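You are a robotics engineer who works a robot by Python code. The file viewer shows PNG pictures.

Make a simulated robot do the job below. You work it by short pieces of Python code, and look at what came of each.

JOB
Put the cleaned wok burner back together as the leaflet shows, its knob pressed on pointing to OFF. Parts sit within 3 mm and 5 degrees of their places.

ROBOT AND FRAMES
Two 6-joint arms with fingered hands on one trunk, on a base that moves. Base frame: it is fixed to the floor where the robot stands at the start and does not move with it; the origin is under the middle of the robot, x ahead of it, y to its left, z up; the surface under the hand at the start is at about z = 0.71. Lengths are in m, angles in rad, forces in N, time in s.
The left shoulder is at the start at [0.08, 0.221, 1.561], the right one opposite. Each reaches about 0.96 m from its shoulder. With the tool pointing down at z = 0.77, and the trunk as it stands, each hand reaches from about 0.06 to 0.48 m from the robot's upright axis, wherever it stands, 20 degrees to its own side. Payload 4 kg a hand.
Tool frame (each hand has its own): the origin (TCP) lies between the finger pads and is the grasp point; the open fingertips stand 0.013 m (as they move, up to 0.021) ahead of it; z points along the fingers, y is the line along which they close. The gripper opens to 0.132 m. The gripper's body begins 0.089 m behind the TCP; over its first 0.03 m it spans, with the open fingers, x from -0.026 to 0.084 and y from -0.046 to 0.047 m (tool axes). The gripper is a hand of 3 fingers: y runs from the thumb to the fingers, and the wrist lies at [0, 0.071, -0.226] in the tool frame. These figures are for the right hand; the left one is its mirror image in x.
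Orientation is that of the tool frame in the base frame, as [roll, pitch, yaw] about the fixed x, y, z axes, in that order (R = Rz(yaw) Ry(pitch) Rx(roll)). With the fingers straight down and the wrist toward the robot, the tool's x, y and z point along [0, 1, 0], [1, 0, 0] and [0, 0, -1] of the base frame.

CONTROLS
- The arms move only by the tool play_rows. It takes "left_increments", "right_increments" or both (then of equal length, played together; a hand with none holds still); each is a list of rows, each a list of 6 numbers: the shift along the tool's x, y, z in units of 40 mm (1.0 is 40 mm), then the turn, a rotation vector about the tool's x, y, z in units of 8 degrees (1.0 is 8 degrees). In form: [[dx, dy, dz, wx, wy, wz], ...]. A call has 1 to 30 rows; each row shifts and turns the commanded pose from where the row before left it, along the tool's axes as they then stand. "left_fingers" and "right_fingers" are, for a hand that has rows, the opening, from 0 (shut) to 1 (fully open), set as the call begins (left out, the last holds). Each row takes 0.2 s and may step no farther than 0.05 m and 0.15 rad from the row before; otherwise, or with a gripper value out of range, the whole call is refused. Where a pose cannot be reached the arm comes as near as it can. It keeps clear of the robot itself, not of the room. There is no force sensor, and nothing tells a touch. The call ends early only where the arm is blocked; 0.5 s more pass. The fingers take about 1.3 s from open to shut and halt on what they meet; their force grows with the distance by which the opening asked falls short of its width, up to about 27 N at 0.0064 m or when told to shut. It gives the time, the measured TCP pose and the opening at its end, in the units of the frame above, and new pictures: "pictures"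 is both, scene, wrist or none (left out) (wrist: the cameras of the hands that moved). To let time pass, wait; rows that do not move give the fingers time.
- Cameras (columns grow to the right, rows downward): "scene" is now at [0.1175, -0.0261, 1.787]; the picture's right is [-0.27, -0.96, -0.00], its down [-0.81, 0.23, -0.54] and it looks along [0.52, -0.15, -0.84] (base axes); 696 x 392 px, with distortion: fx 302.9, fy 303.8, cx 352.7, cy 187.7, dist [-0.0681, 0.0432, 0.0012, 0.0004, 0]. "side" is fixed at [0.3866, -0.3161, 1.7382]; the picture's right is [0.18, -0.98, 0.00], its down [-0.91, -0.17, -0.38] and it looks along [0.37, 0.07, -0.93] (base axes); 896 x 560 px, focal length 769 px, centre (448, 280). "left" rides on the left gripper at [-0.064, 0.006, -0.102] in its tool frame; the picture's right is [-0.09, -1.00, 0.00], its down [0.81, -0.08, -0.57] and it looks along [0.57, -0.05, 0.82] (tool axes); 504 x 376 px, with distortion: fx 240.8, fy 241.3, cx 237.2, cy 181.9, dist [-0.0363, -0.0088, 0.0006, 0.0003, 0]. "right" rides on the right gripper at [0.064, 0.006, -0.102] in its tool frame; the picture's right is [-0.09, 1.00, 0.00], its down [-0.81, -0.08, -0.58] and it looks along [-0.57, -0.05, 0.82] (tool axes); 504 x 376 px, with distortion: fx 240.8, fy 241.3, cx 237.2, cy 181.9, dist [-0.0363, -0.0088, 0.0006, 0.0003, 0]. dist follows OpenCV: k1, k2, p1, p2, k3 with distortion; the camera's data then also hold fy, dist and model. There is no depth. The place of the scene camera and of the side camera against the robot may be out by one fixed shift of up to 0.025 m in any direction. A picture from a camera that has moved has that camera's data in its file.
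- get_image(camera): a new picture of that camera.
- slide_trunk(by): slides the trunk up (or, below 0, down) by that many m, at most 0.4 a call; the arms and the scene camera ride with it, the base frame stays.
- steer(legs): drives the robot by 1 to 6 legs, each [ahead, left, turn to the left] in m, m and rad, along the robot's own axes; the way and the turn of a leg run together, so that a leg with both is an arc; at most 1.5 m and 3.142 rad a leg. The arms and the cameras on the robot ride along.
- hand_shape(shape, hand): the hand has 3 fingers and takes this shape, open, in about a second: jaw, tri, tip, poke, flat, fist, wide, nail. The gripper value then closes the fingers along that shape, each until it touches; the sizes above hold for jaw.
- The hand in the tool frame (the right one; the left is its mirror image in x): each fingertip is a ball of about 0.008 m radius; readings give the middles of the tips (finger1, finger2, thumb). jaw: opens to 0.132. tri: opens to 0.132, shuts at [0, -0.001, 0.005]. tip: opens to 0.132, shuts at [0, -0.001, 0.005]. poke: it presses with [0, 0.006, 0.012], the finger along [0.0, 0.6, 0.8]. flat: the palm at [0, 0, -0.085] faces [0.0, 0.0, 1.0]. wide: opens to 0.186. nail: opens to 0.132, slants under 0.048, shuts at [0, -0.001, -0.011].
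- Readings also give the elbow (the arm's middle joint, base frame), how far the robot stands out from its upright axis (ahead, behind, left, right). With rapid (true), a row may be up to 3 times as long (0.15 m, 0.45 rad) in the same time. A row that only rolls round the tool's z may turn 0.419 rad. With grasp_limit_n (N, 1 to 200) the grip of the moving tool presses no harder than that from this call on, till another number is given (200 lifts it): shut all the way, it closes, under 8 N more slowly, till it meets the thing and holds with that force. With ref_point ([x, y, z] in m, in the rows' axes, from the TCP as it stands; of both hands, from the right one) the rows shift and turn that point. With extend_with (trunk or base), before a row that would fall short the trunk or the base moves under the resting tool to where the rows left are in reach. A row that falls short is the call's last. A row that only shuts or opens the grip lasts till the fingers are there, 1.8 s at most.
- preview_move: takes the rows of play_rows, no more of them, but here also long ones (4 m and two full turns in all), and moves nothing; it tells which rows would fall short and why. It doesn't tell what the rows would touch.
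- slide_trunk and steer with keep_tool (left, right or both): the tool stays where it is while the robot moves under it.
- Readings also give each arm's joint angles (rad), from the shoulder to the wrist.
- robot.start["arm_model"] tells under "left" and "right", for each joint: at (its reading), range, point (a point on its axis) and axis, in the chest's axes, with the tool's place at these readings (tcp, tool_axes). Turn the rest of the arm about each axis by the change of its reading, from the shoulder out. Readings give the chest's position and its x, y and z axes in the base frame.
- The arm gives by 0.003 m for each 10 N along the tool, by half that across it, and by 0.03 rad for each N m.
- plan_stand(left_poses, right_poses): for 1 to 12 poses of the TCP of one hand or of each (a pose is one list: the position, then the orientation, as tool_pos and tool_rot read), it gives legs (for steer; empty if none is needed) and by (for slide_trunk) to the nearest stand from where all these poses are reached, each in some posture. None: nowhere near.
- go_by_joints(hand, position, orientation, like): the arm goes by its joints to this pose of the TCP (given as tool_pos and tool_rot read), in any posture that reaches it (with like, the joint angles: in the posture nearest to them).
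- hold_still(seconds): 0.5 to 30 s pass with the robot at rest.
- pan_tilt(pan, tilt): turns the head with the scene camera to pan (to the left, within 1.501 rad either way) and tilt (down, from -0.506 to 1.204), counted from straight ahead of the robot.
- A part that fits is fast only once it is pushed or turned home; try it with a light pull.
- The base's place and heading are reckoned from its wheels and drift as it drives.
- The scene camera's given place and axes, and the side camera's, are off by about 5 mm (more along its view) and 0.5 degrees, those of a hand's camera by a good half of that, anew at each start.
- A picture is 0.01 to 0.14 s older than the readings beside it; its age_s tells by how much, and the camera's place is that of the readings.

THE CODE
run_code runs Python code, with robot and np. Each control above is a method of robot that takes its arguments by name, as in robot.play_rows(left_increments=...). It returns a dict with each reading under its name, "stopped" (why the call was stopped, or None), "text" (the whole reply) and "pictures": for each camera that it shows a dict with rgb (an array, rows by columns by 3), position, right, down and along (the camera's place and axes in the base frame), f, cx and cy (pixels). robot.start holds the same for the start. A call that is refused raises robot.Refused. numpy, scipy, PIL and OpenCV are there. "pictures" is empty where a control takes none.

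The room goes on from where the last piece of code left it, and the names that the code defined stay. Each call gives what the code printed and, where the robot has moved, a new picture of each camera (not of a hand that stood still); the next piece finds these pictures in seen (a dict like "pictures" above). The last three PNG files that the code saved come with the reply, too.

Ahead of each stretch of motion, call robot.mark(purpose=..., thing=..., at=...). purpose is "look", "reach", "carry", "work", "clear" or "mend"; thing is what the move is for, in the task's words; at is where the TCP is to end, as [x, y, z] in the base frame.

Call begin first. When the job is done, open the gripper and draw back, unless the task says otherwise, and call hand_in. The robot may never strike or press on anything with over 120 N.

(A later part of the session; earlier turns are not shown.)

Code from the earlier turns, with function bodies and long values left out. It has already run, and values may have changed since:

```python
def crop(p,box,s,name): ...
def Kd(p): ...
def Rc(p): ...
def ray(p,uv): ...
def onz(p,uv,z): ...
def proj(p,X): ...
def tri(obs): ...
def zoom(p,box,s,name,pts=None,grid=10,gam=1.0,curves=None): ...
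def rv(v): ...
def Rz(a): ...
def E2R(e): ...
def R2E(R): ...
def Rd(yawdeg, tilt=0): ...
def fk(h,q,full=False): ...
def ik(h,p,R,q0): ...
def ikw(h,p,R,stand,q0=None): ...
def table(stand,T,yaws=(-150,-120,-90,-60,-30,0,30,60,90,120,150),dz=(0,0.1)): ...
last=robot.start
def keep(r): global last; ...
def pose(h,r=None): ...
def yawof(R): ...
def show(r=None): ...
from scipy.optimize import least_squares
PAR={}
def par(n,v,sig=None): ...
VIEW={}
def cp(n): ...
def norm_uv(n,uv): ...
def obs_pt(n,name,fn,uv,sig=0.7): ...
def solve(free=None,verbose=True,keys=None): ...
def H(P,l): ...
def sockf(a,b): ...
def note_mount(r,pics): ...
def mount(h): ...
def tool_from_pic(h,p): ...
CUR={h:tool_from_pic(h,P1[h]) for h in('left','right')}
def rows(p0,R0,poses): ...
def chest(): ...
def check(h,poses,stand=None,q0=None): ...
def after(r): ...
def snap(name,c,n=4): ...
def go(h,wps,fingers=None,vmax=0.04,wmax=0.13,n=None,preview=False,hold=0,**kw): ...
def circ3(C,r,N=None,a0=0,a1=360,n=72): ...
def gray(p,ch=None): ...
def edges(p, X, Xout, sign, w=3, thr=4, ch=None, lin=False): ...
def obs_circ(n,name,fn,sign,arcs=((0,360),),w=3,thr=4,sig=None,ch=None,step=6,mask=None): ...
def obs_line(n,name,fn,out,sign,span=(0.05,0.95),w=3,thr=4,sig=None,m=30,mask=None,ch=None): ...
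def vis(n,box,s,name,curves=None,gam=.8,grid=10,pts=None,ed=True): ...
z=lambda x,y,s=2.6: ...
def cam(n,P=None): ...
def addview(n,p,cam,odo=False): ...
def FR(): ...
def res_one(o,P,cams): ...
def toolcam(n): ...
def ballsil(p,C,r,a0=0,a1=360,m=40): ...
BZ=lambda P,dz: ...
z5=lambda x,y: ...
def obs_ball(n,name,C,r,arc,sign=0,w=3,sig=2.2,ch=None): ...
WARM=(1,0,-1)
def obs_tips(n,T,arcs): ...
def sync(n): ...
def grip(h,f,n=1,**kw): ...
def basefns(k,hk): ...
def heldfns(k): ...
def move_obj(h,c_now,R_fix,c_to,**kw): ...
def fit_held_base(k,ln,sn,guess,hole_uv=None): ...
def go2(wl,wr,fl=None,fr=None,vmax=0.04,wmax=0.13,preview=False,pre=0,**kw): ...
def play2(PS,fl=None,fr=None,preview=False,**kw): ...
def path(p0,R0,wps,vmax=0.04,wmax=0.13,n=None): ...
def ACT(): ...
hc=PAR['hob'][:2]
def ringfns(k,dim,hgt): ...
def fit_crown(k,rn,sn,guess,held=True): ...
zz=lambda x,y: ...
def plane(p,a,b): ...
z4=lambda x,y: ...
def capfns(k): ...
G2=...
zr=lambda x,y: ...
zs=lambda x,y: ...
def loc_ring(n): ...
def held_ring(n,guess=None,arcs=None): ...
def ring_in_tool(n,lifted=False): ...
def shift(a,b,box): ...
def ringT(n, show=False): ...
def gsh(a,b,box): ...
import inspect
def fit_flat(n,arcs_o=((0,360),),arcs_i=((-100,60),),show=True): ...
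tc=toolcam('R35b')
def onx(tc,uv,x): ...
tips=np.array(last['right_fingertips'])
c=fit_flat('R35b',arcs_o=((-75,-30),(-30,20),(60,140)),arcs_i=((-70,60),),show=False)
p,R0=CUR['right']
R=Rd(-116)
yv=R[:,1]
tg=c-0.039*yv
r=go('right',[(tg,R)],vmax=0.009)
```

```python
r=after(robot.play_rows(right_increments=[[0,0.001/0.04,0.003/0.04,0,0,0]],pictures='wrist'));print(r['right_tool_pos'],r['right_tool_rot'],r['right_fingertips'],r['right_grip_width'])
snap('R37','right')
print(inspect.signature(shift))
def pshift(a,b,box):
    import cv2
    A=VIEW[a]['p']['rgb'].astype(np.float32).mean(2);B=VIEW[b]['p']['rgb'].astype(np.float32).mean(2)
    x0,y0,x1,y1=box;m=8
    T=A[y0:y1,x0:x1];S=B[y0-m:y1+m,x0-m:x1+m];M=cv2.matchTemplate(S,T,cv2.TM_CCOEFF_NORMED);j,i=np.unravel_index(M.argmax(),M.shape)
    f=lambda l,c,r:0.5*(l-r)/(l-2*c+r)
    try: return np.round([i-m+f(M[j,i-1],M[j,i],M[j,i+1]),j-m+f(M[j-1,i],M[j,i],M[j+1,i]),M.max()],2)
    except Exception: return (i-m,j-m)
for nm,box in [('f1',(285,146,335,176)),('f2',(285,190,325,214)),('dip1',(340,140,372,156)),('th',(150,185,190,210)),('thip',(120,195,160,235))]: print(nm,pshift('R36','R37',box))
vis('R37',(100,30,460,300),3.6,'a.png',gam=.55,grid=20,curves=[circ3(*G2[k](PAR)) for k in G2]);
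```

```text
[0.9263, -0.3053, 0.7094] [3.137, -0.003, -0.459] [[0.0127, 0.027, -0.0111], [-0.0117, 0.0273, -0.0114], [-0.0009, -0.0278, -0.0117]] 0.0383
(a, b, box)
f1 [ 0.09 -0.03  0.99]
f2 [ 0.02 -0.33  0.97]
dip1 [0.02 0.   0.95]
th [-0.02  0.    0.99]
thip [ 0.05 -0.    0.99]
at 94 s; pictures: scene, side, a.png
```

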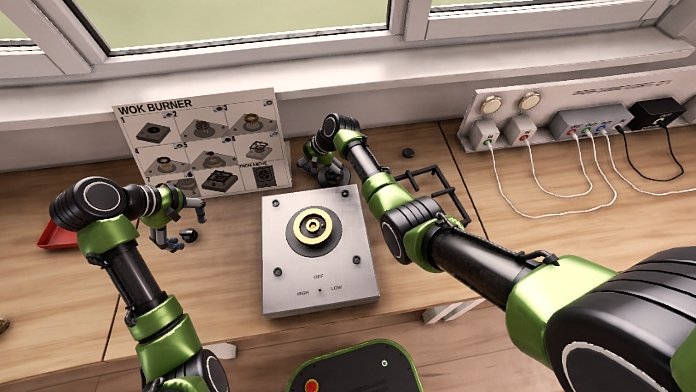

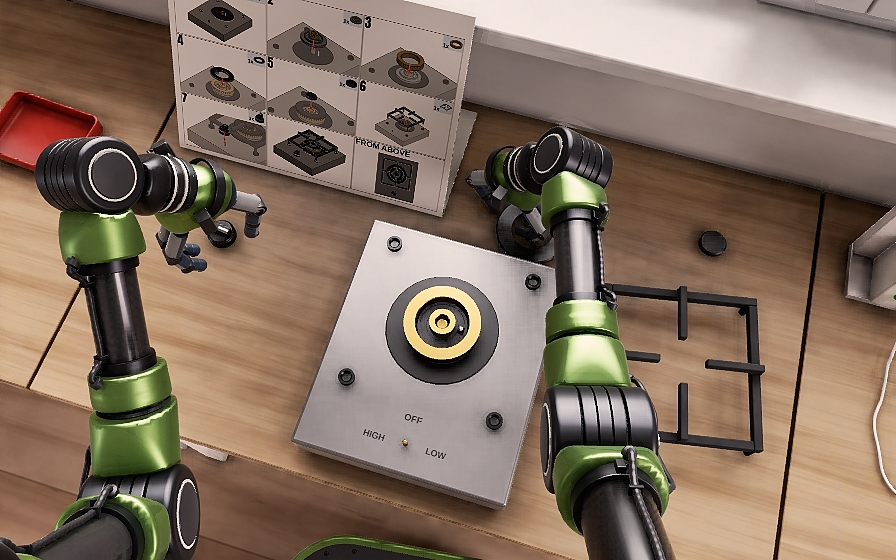

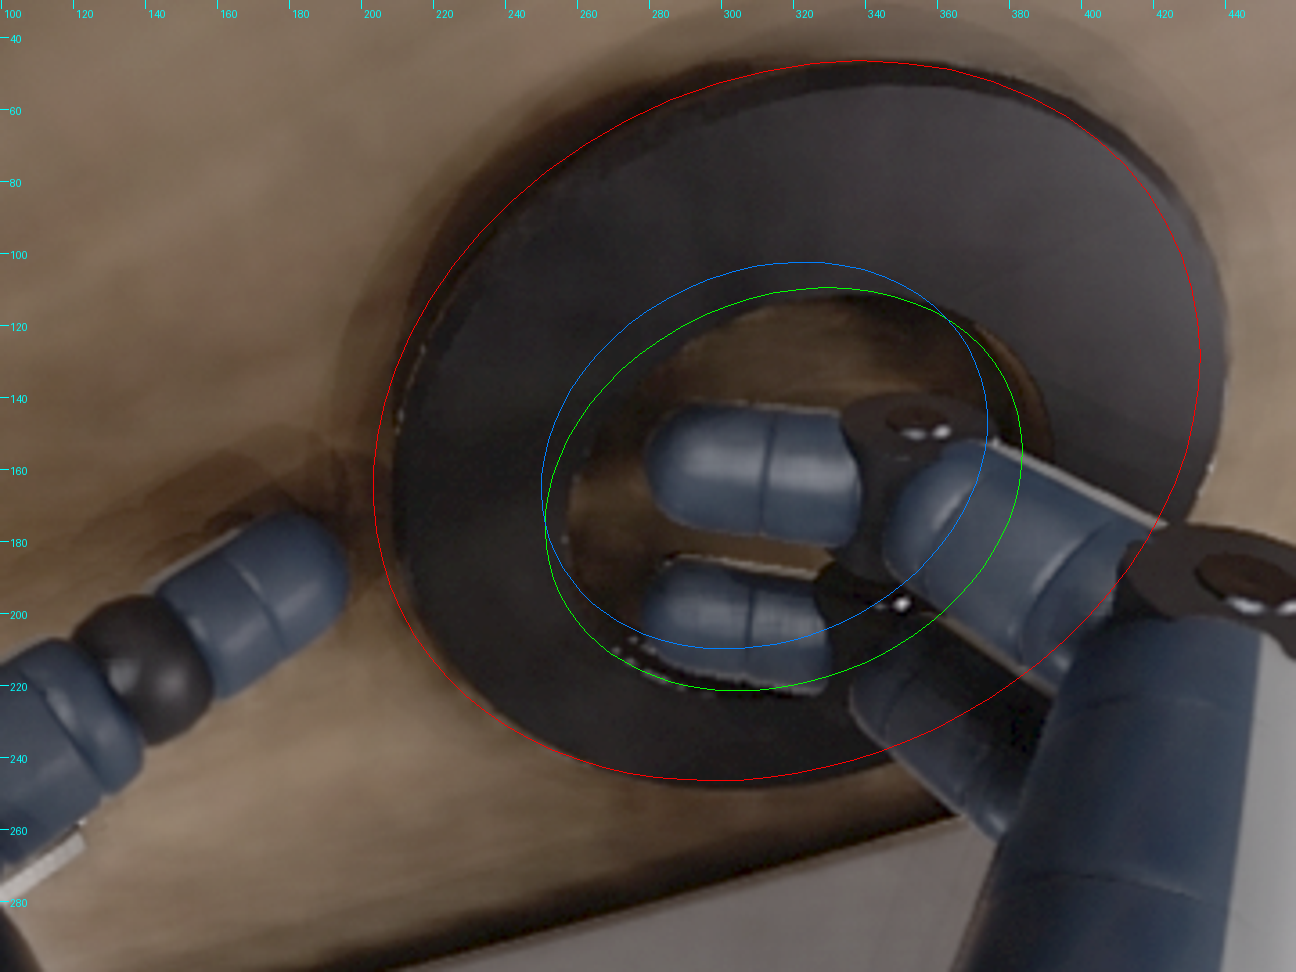

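```python
r=after(robot.play_rows(right_increments=[[0,0.0005/0.04,0.0025/0.04,0,0,0]],pictures='wrist'));print(r['right_tool_pos'],r['right_tool_rot'],r['right_fingertips'],r['right_grip_width'])
snap('R38','right')
BX=[('f1',(285,146,335,176)),('f2',(285,190,325,214)),('dip1',(340,140,372,156)),('th',(150,185,190,210)),('thip',(120,195,160,235)),('hobedge',(20,335,45,372)),('ringR',(425,110,450,150))]
for nm,box in BX[:5]+BX[6:]: print(nm,pshift('R37','R38',box),pshift('R36','R37',box))
vis('R38',(100,30,460,300),3.6,'a.png',gam=.55,grid=20,curves=[circ3(*G2[k](PAR)) for k in G2]);
```

```text
[0.9266, -0.3056, 0.7083] [3.139, -0.002, -0.458] [[0.0127, 0.027, -0.0111], [-0.0117, 0.0273, -0.0114], [-0.0009, -0.0278, -0.0117]] 0.0384
f1 [0.01 0.03 1.  ] [ 0.09 -0.03  0.99]
f2 [0.01 0.06 1.  ] [ 0.02 -0.33  0.97]
dip1 [0.01 0.   0.99] [0.02 0.   0.95]
th [0.2  0.35 0.97] [-0.02  0.    0.99]
thip [0.07 0.55 0.98] [ 0.05 -0.    0.99]
ringR [2.32 0.61 0.99] [2.81 2.57 0.99]
at 94 s; pictures: scene, side, a.png
```

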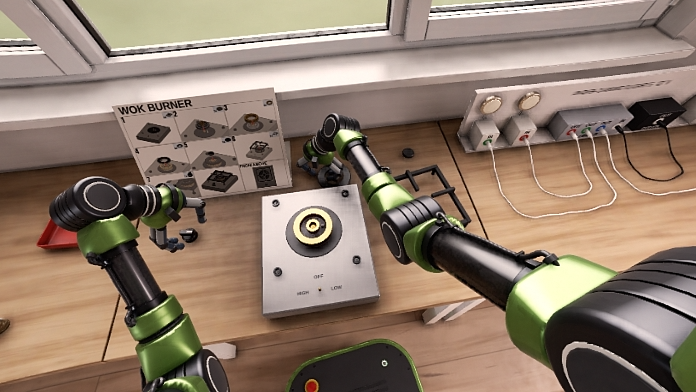

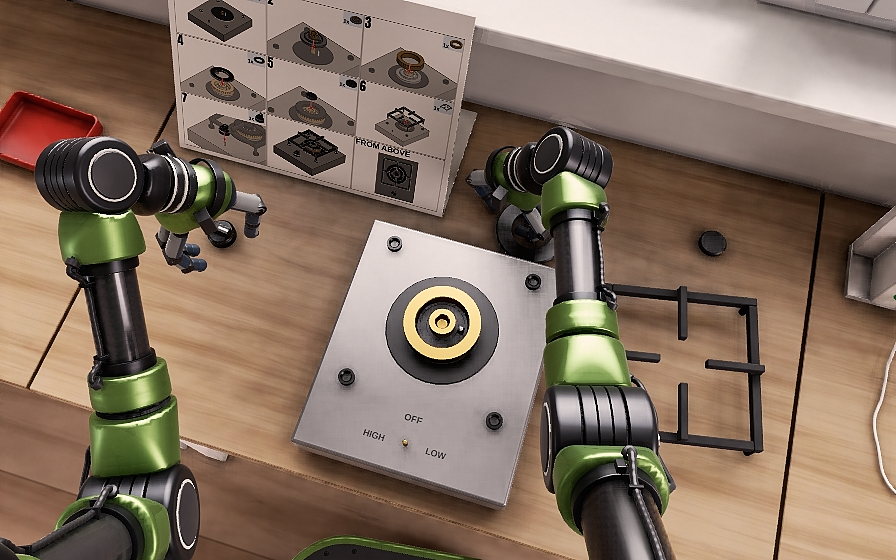

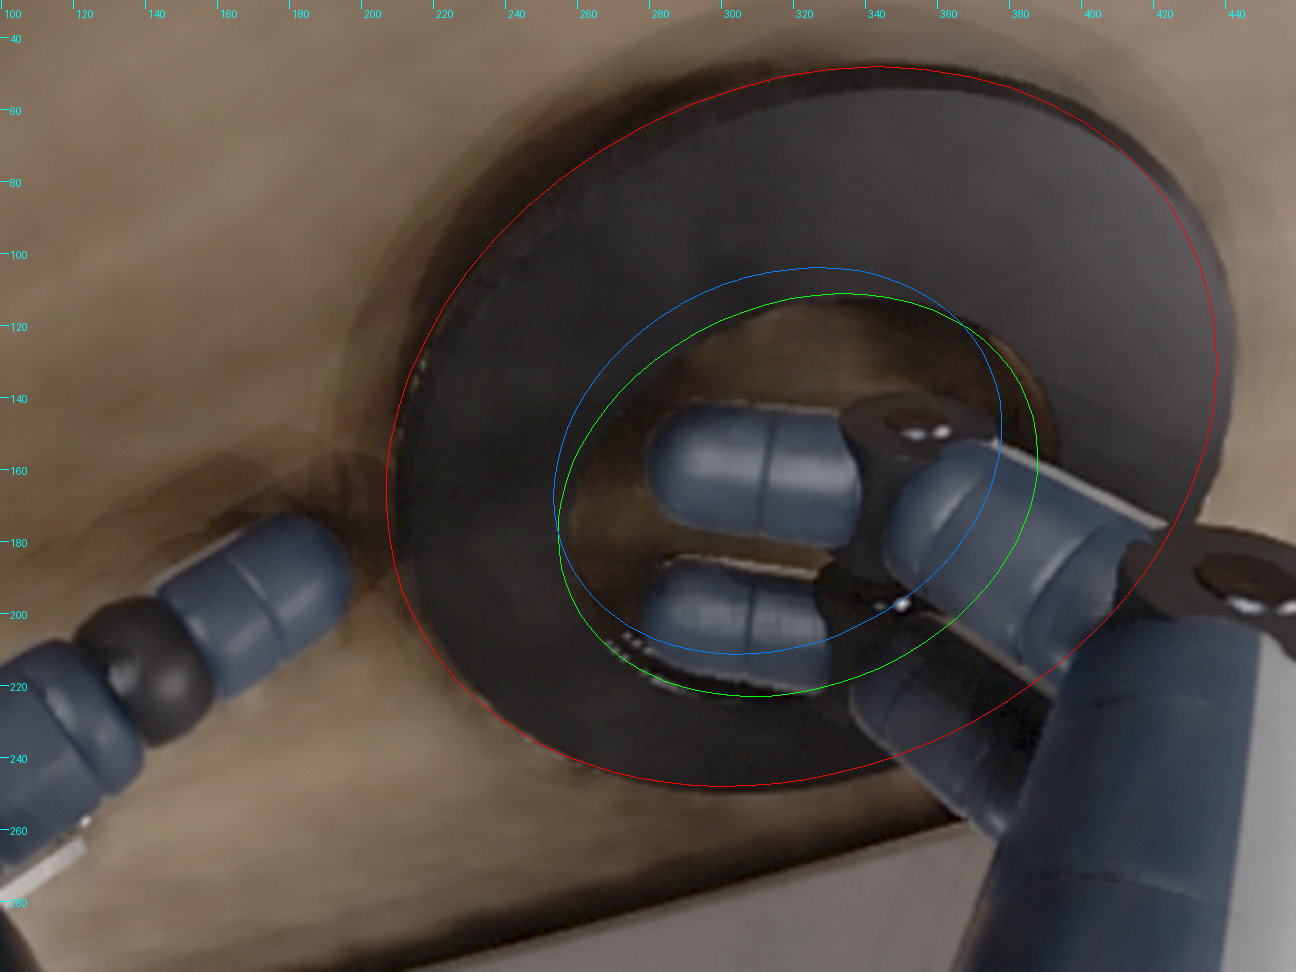

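```python
r=after(robot.play_rows(right_increments=[[0,0,0,1.3/8,0,0]],ref_point=[0,-0.028,-0.003],pictures='wrist'));print(r['right_tool_pos'],r['right_tool_rot'])
snap('R39','right')
for nm,box in BX[:5]+BX[6:]: print(nm,pshift('R38','R39',box))
r=grip('right',0,n=1,grasp_limit_n=6)
snap('R40','right')
vis('R40',(100,30,460,300),3.6,'a.png',gam=.55,grid=20,curves=[circ3(*G2[k](PAR)) for k in G2]);
```

```text
[0.9271, -0.3056, 0.7071] [-3.123, -0.001, -0.456]
f1 [-0.12  0.3   0.99]
f2 [-0.07  0.04  0.98]
dip1 [-0.25  0.01  0.95]
th [-0.25  0.17  0.98]
thip [-0.12  0.09  0.93]
ringR [3.23 3.06 0.98]
t 95.8 w 0.0242 tips [[0.012, 0.018, -0.0106], [-0.0118, 0.0189, -0.0106], [-0.0001, -0.0212, -0.0125]] at [ 0.927  -0.3056  0.7077]
at 96 s; pictures: scene, right, side, a.png
```

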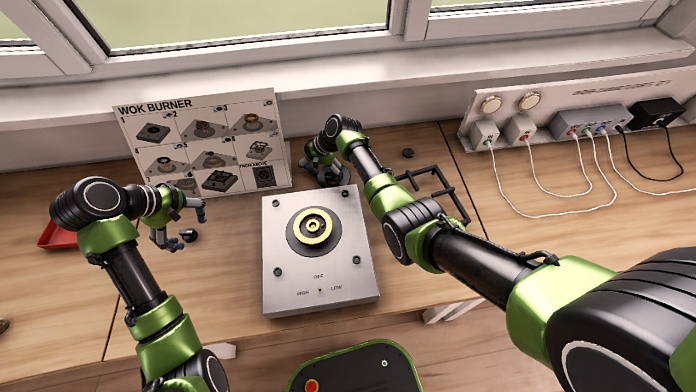

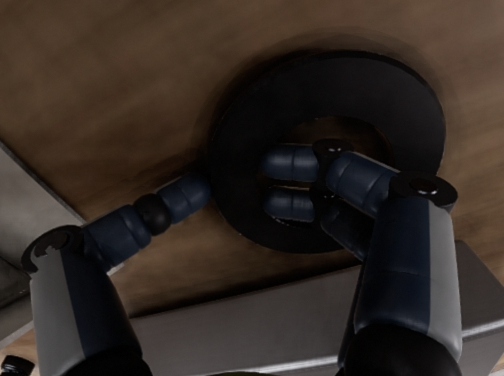

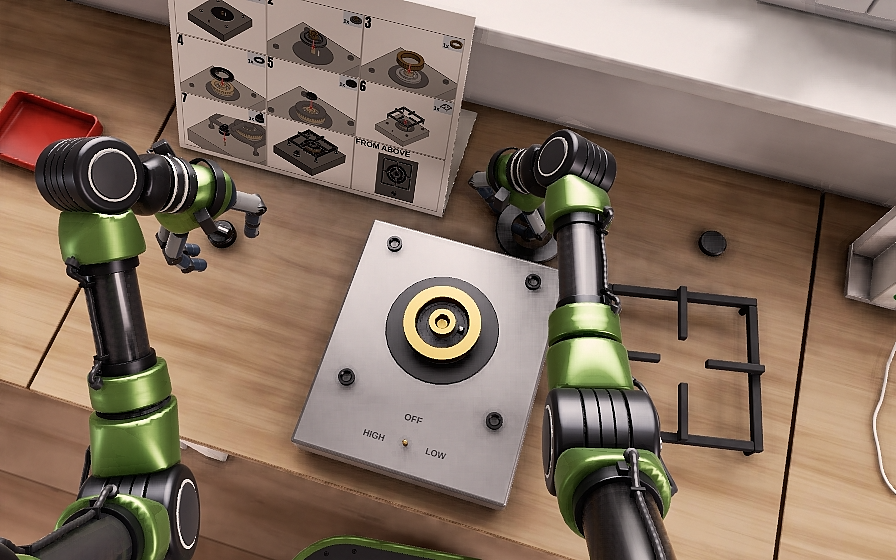

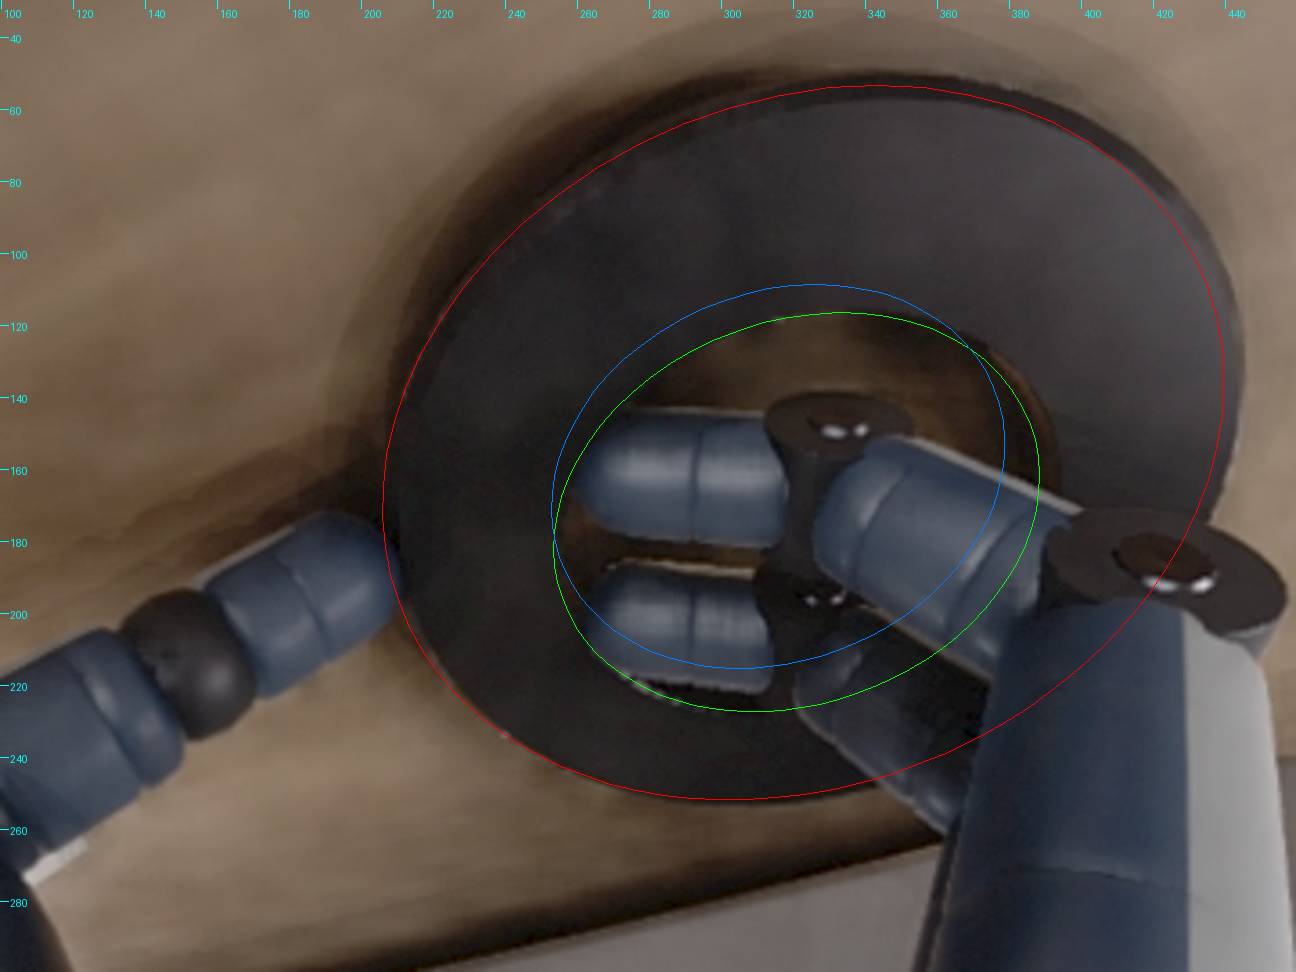

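```python
r=grip('right',0,n=2,grasp_limit_n=20)
snap('R41','right')
p,R=CUR['right']
robot.mark(purpose='carry',thing='ring cap',at=[float(hc[0]+0.02),float(hc[1]+0.035),0.80])
r=go('right',[(p+[0,0,0.012],R)],n=3);print(r['right_fingertips'])
snap('R42','right')
for nm,box in [('f1',(270,146,315,176)),('th',(165,185,200,210)),('ringR',(425,110,455,150)),('ringT',(300,40,380,65)),('ringB',(250,235,330,260))]: print(nm,pshift('R40','R41',box),pshift('R41','R42',box))
zoom(VIEW['R41']['p'],(100,30,460,300),3.6,'a.png',gam=.55,grid=20)
zoom(VIEW['R42']['p'],(100,30,460,300),3.6,'b.png',gam=.55,grid=20)
```

```text
t 96.8 w 0.0221 tips [[0.012, 0.018, -0.0106], [-0.0118, 0.0185, -0.0108], [0.0003, -0.0178, -0.0145]] at [ 0.927  -0.3058  0.7077]
right t 98.0 at [ 0.9274 -0.3068  0.7178] yaw -116.28 z [ 0.0096  0.0191 -0.9998] err mm [ 0.4 -1.  -1.9] w 0.0193
[[0.0125, 0.0159, -0.0106], [-0.0121, 0.0161, -0.0115], [-0.0001, -0.0165, -0.0145]]
f1 [-1.92  0.03  0.99] [-3.92 -0.27  0.97]
th [5.65 2.22 0.96] [ 1.58 -0.73  0.95]
ringR [-1.38 -0.02  0.99] [-7.75 -5.44  0.84]
ringT [-0.46 -0.21  0.99] [-7.12 -1.39  0.97]
ringB [-0.67 -0.11  0.99] [-6.63 -6.16  0.89]
at 98 s; pictures: scene, right, side, a.png, b.png
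```

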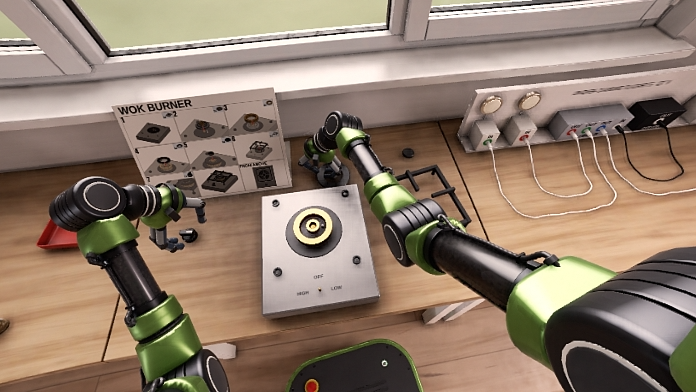

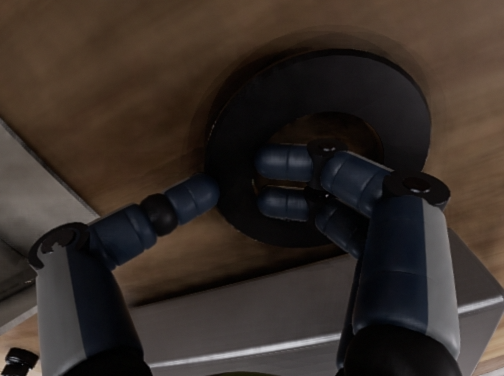

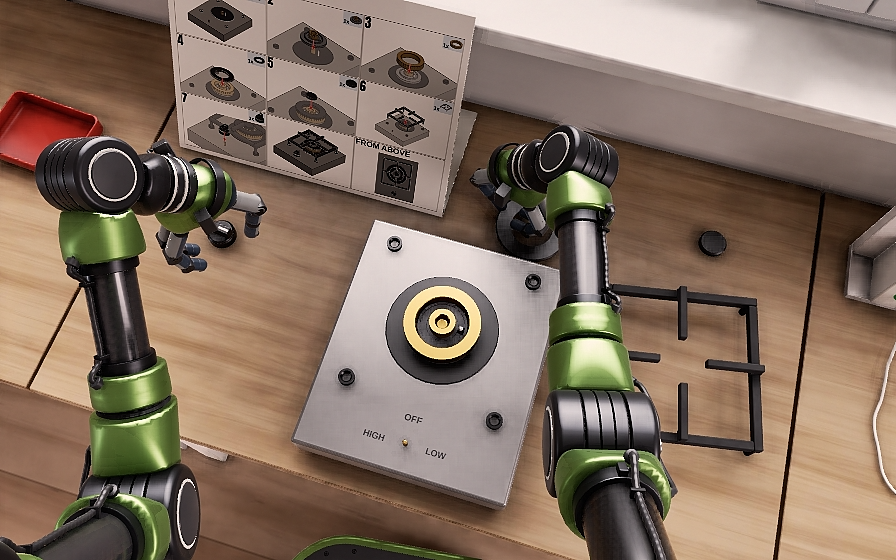

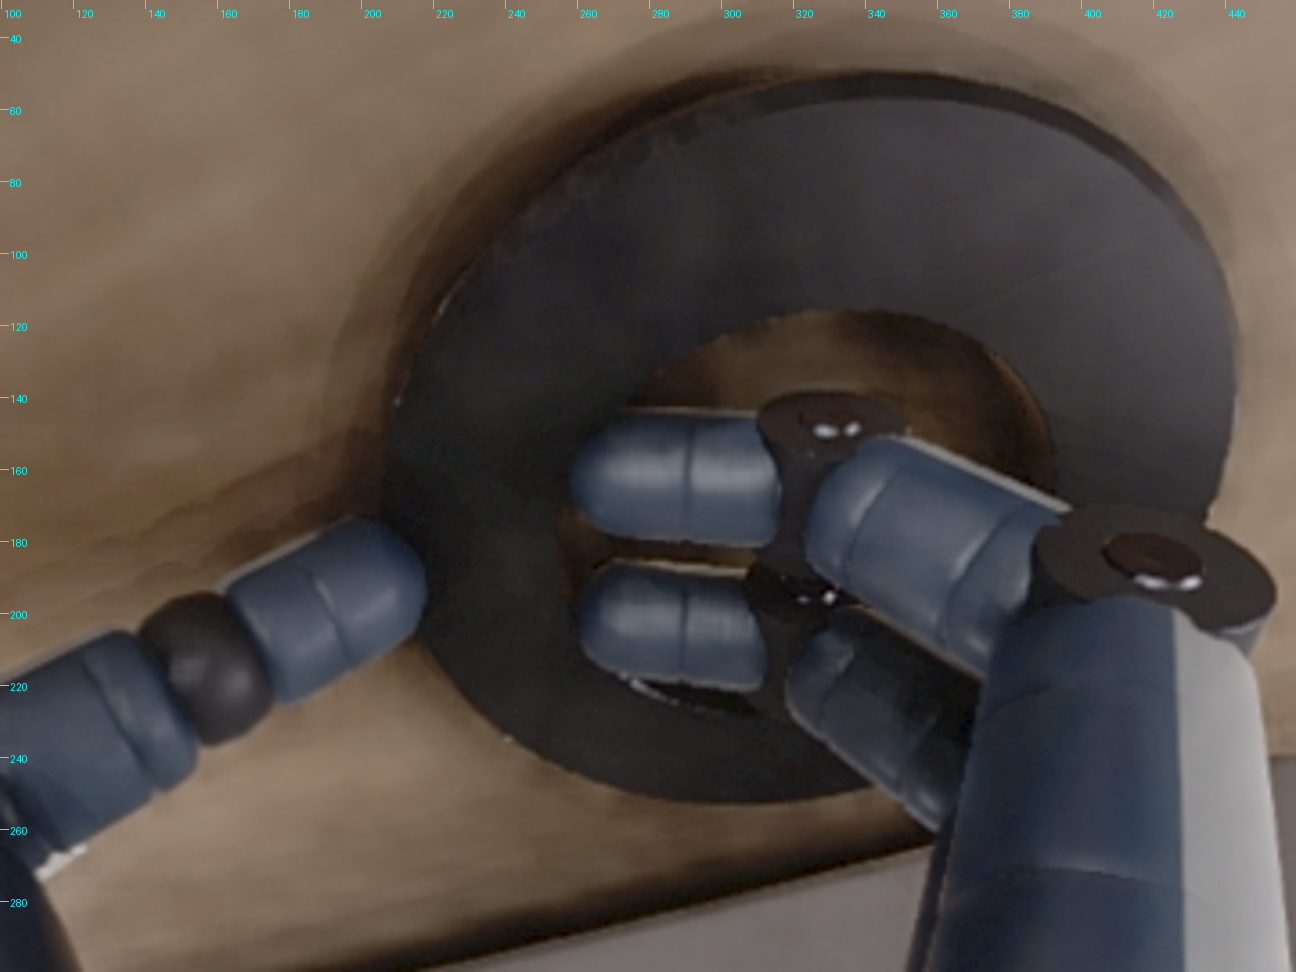

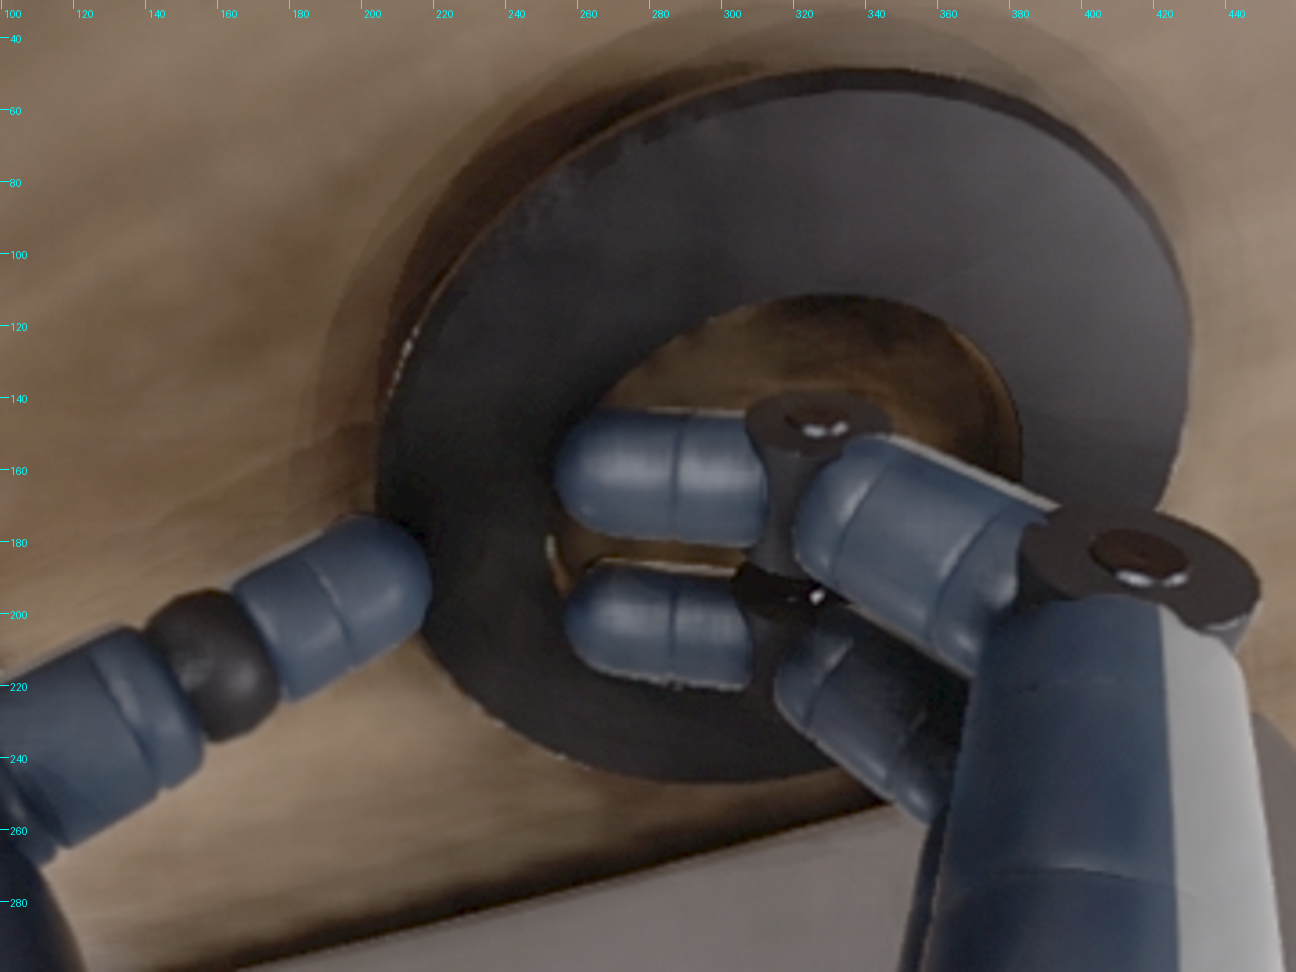

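```python
def ringN(n,x0=None,show=False,it=4):
    tc=toolcam(n);g=dict(tc);g['rgb']=VIEW[n]['p']['rgb']
    x=np.array([0,0.041,-0.012,0,0.]) if x0 is None else np.array(x0,float)
    gl=dict(tc);gl['rgb']=(np.clip(np.log(VIEW[n]['p']['rgb'].astype(float)+10)*60-120,0,255))
    def geo(x):
        N=rv([x[3],x[4],0])@np.array([0,0,1.]);C=x[:3]
        return [(C+0.0015*N,0.0522,N),(C,0.0304,N),(C,0.0500,N)]
    def cir(C,r,N,a,b,m=30):
        ex=np.cross([0,1.,0],N);ex/=np.linalg.norm(ex);ey=np.cross(N,ex);t=np.radians(np.linspace(a,b,m))[:,None]
        return C+r*(np.cos(t)*ex+np.sin(t)*ey)
    ARC=[(((160,245),(50,100)),1,g,WARM),(((-70,60),),-1,g,WARM),(((-20,35),),-1,gl,None)]
    for k in range(it):
        E=[np.concatenate([edges(im,cir(C,r,N,a,b),cir(C,r*1.02,N,a,b),s,max(2,8-2*k),1.2,ch) for a,b in arcs]) for (C,r,N),(arcs,s,im,ch) in zip(geo(x),ARC)]
        def f(x):
            out=[]
            for (C,r,N),e in zip(geo(x),E):
                if len(e)==0: continue
                v=ray(tc,e);t=((C-tc['position'])@N)/(v@N);out.append((np.linalg.norm(tc['position']+v*t[:,None]-C,axis=1)-r)/0.0002)
            return np.r_[np.concatenate(out),x[3]/0.3,x[4]/0.02]
        x=least_squares(f,x,loss='soft_l1',x_scale=1e-3).x
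    C,_,N=geo(x)[1];ey=np.cross(N,[1,0,0.]);
    print(n,[len(e) for e in E],'centre mm',np.round(x[:3]*1000,2),'tilt deg',np.round(np.degrees(x[3:]),2),'top: rim at thumb',np.round((C-0.052*ey)[1:]*1000,1),'bore at fingers',np.round((C-0.027*ey)[1:]*1000,1),'far rim',np.round((C+0.052*ey)[1:]*1000,1))
    if show: zoom(VIEW[n]['p'],(140,30,480,290),3.8,'a.png',gam=.5,grid=20,pts=np.concatenate(E),curves=[proj(tc,cir(C,r,N,0,360,90)) for C,r,N in geo(x)])
    return x
for n in ['R38','R40','R41']: x=ringN(n)
x=ringN('R42',[0,0.039,-0.008,0.08,0],True)
```

```text
R38 [58, 14, 30] centre mm [  1.37  40.12 -11.98] tilt deg [ 0.39 -0.88] top: rim at thumb [-11.9 -12.3] bore at fingers [ 13.1 -12.2] far rim [ 92.1 -11.6]
R40 [56, 13, 30] centre mm [  0.8   39.03 -13.9 ] tilt deg [-0.87 -0.83] top: rim at thumb [-13.  -13.1] bore at fingers [ 12.  -13.5] far rim [ 91.  -14.7]
R41 [56, 16, 28] centre mm [  0.84  38.7  -13.76] tilt deg [-0.62 -0.84] top: rim at thumb [-13.3 -13.2] bore at fingers [ 11.7 -13.5] far rim [ 90.7 -14.3]
R42 [57, 18, 30] centre mm [ 0.92 37.61 -9.18] tilt deg [ 1.86 -0.94] top: rim at thumb [-14.4 -10.9] bore at fingers [ 10.6 -10.1] far rim [89.6 -7.5]
at 98 s; pictures: a.png
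```

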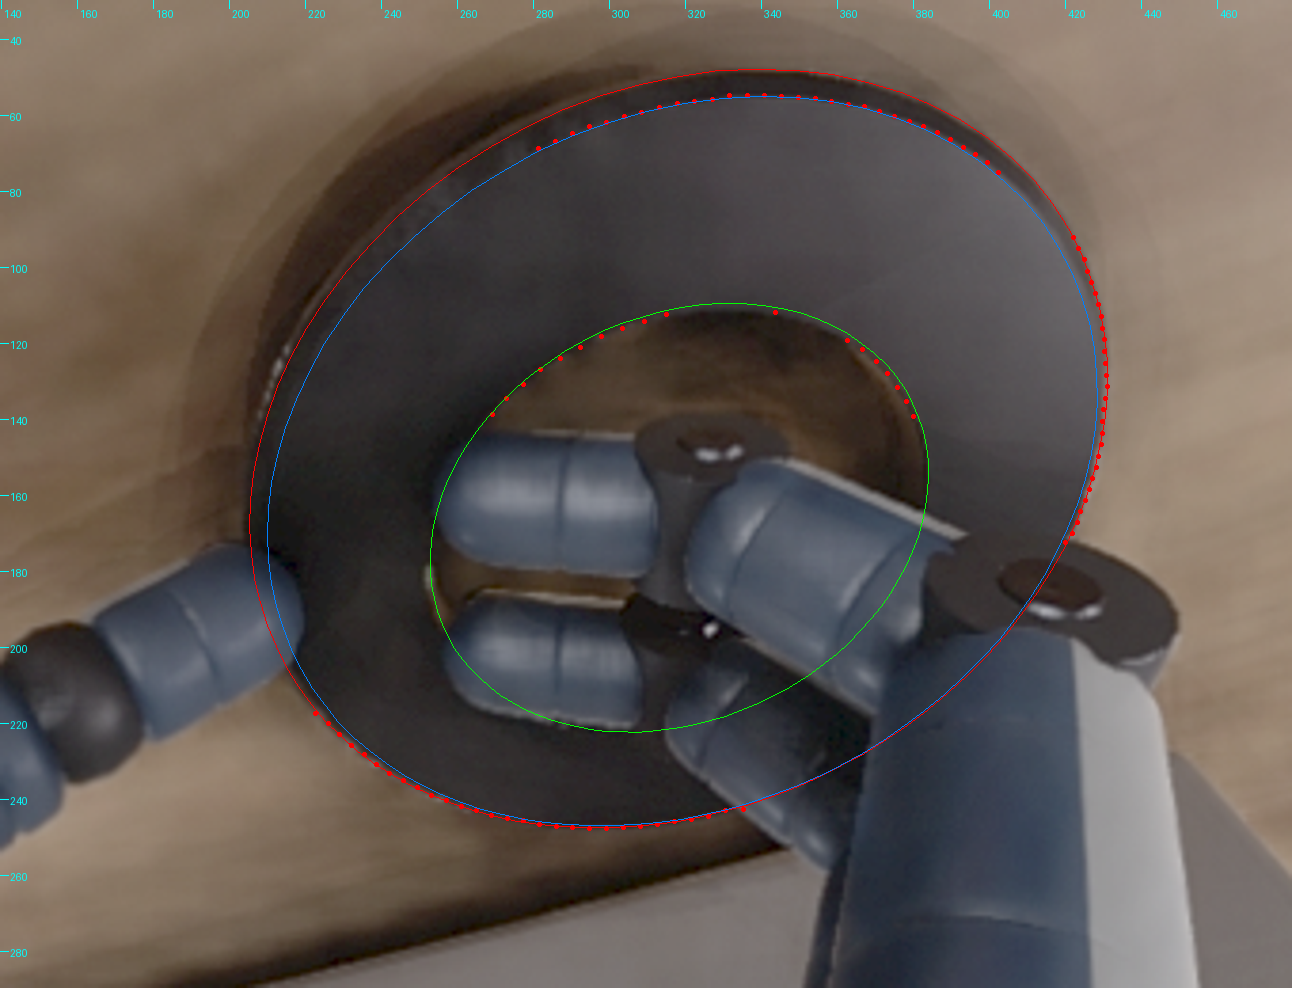

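```python
p,R=CUR['right']
r=go('right',[(p+[-0.002,0.0,0.022],R)],n=3);print(r['right_fingertips'])
snap('R43','right')
x=ringN('R43',x,True)
for nm,box in [('f1',(265,146,310,176)),('th',(170,185,205,210))]: print(nm,pshift('R42','R43',box))
```

```text
right t 99.1 at [ 0.9249 -0.3063  0.7387] yaw -116.28 z [ 0.0105  0.0189 -0.9998] err mm [-0.5  0.6 -1.2] w 0.0192
[[0.0125, 0.0159, -0.0106], [-0.0121, 0.0161, -0.0115], [0.0003, -0.018, -0.0131]]
R43 [51, 25, 30] centre mm [  0.96  36.91 -10.27] tilt deg [ 0.51 -0.99] top: rim at thumb [-15.1 -10.7] bore at fingers [  9.9 -10.5] far rim [88.9 -9.8]
f1 [-0.34 -0.59  0.98]
th [-0.12 -0.15  0.97]
at 99 s; pictures: scene, right, side, a.png
```

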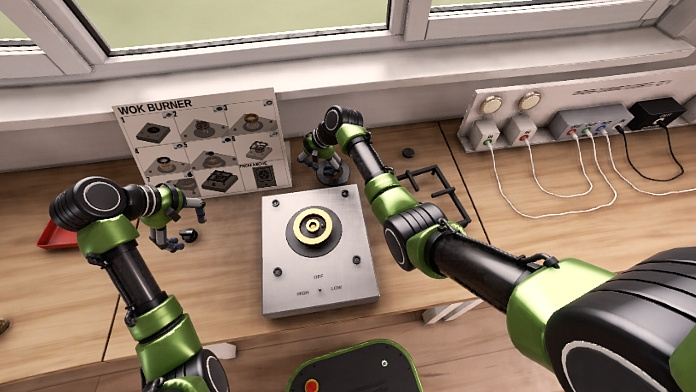

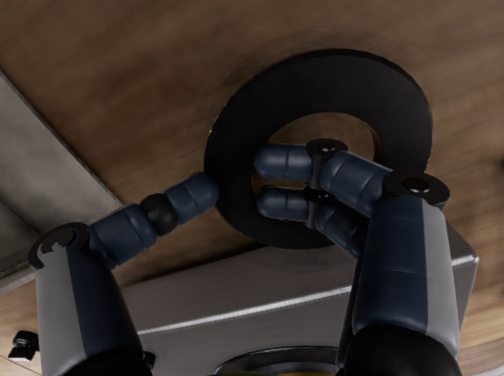

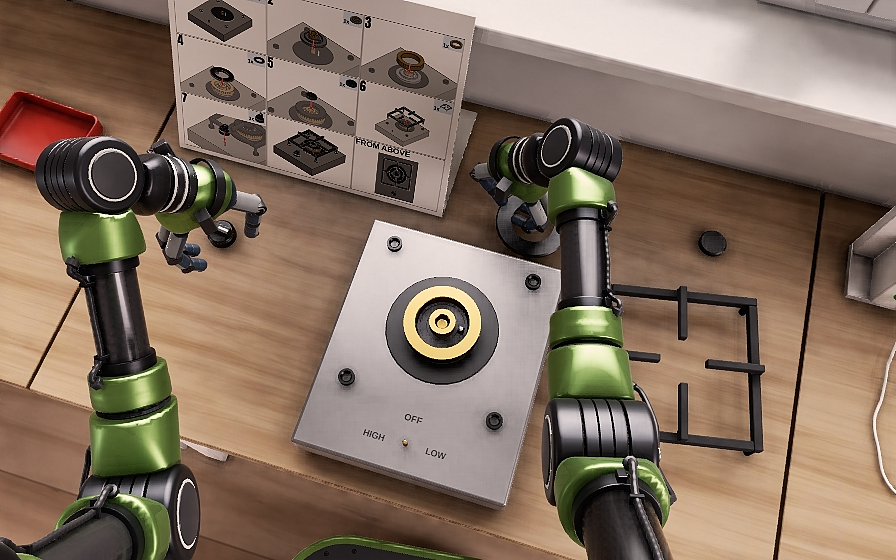

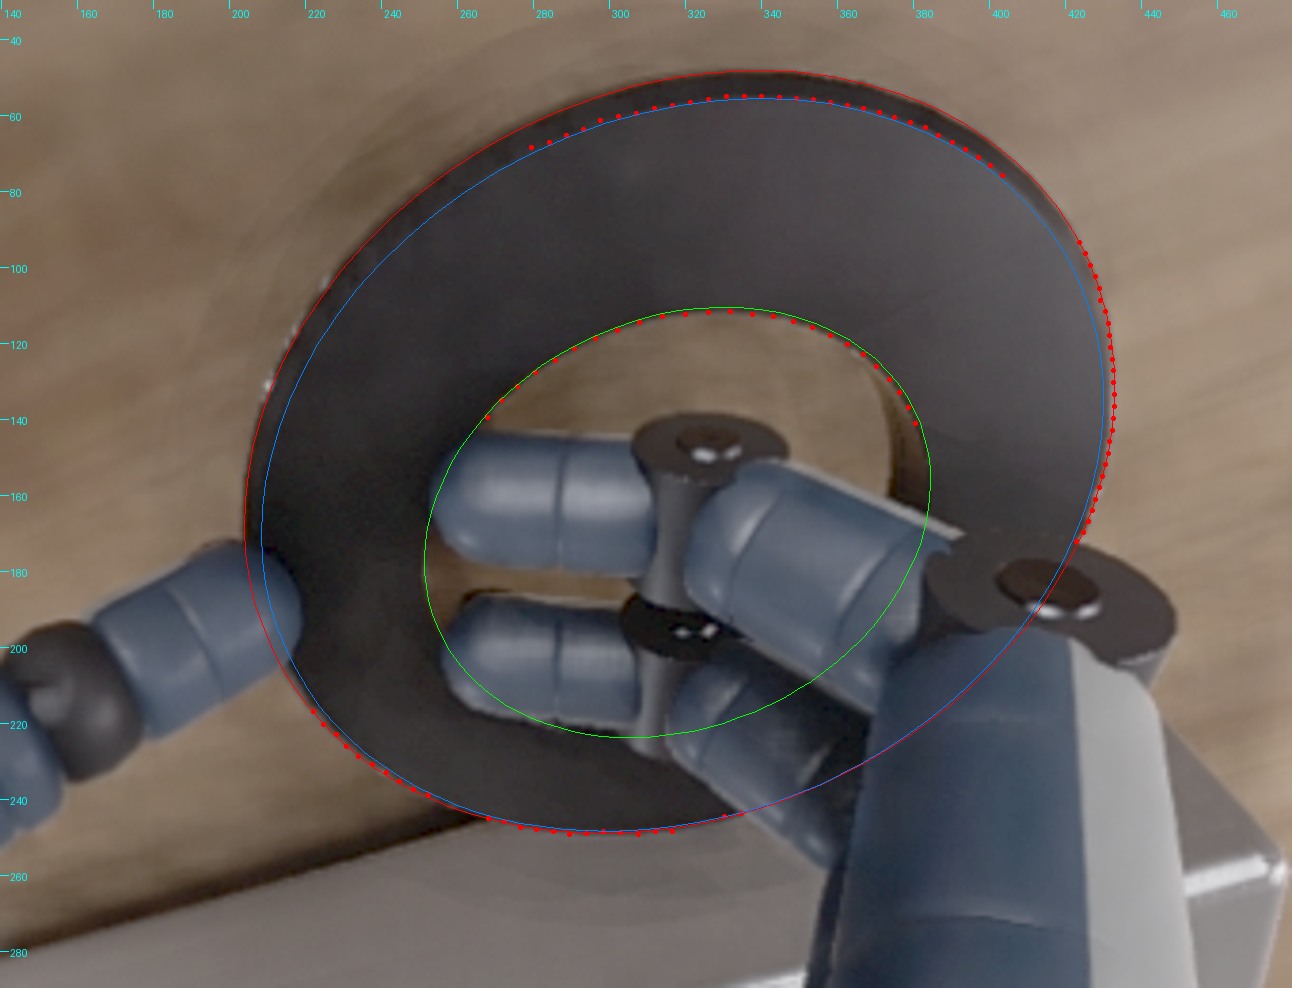

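```python
p,R=CUR['right'];ax=np.array([0.7198,-0.2428])
Rh=Rd(-120);ct=np.array([0.001,0.037,-0.0103])
tg=np.r_[ax,0.824]-Rh@ct;print(tg)
w1=np.array([p[0]-0.010,p[1]+0.004,0.792]);w2=np.r_[(w1[:2]*0.7+tg[:2]*0.3),0.815]
r=go('right',[(w1,R),(w2,Rd(-117,0.6)),(tg,Rh)],vmax=0.022);print(r['right_fingertips'])
snap('R44','right');snap('sd18','side')
x=ringN('R44',x,True)
zoom(VIEW['sd18']['p'],(340,200,560,400),5,'b.png',gam=.7,grid=20)
```

```text
[ 0.7374 -0.2103  0.8137]
right t 102.4 at [ 0.7376 -0.2116  0.8145] yaw -119.79 z [ 0.0007  0.0037 -1.    ] err mm [ 0.2 -1.4  0.8] w 0.0
[[0.0121, 0.0018, -0.0122], [-0.0117, 0.0018, -0.0133], [0.0002, -0.0032, -0.0151]]
R44 [6, 6, 3] centre mm [  1.67  36.88 -13.04] tilt deg [-12.53  -1.48] top: rim at thumb [-13.9  -1.8] bore at fingers [10.5 -7.2] far rim [ 87.6 -24.3]
at 103 s; pictures: scene, right, side, a.png, b.png
```

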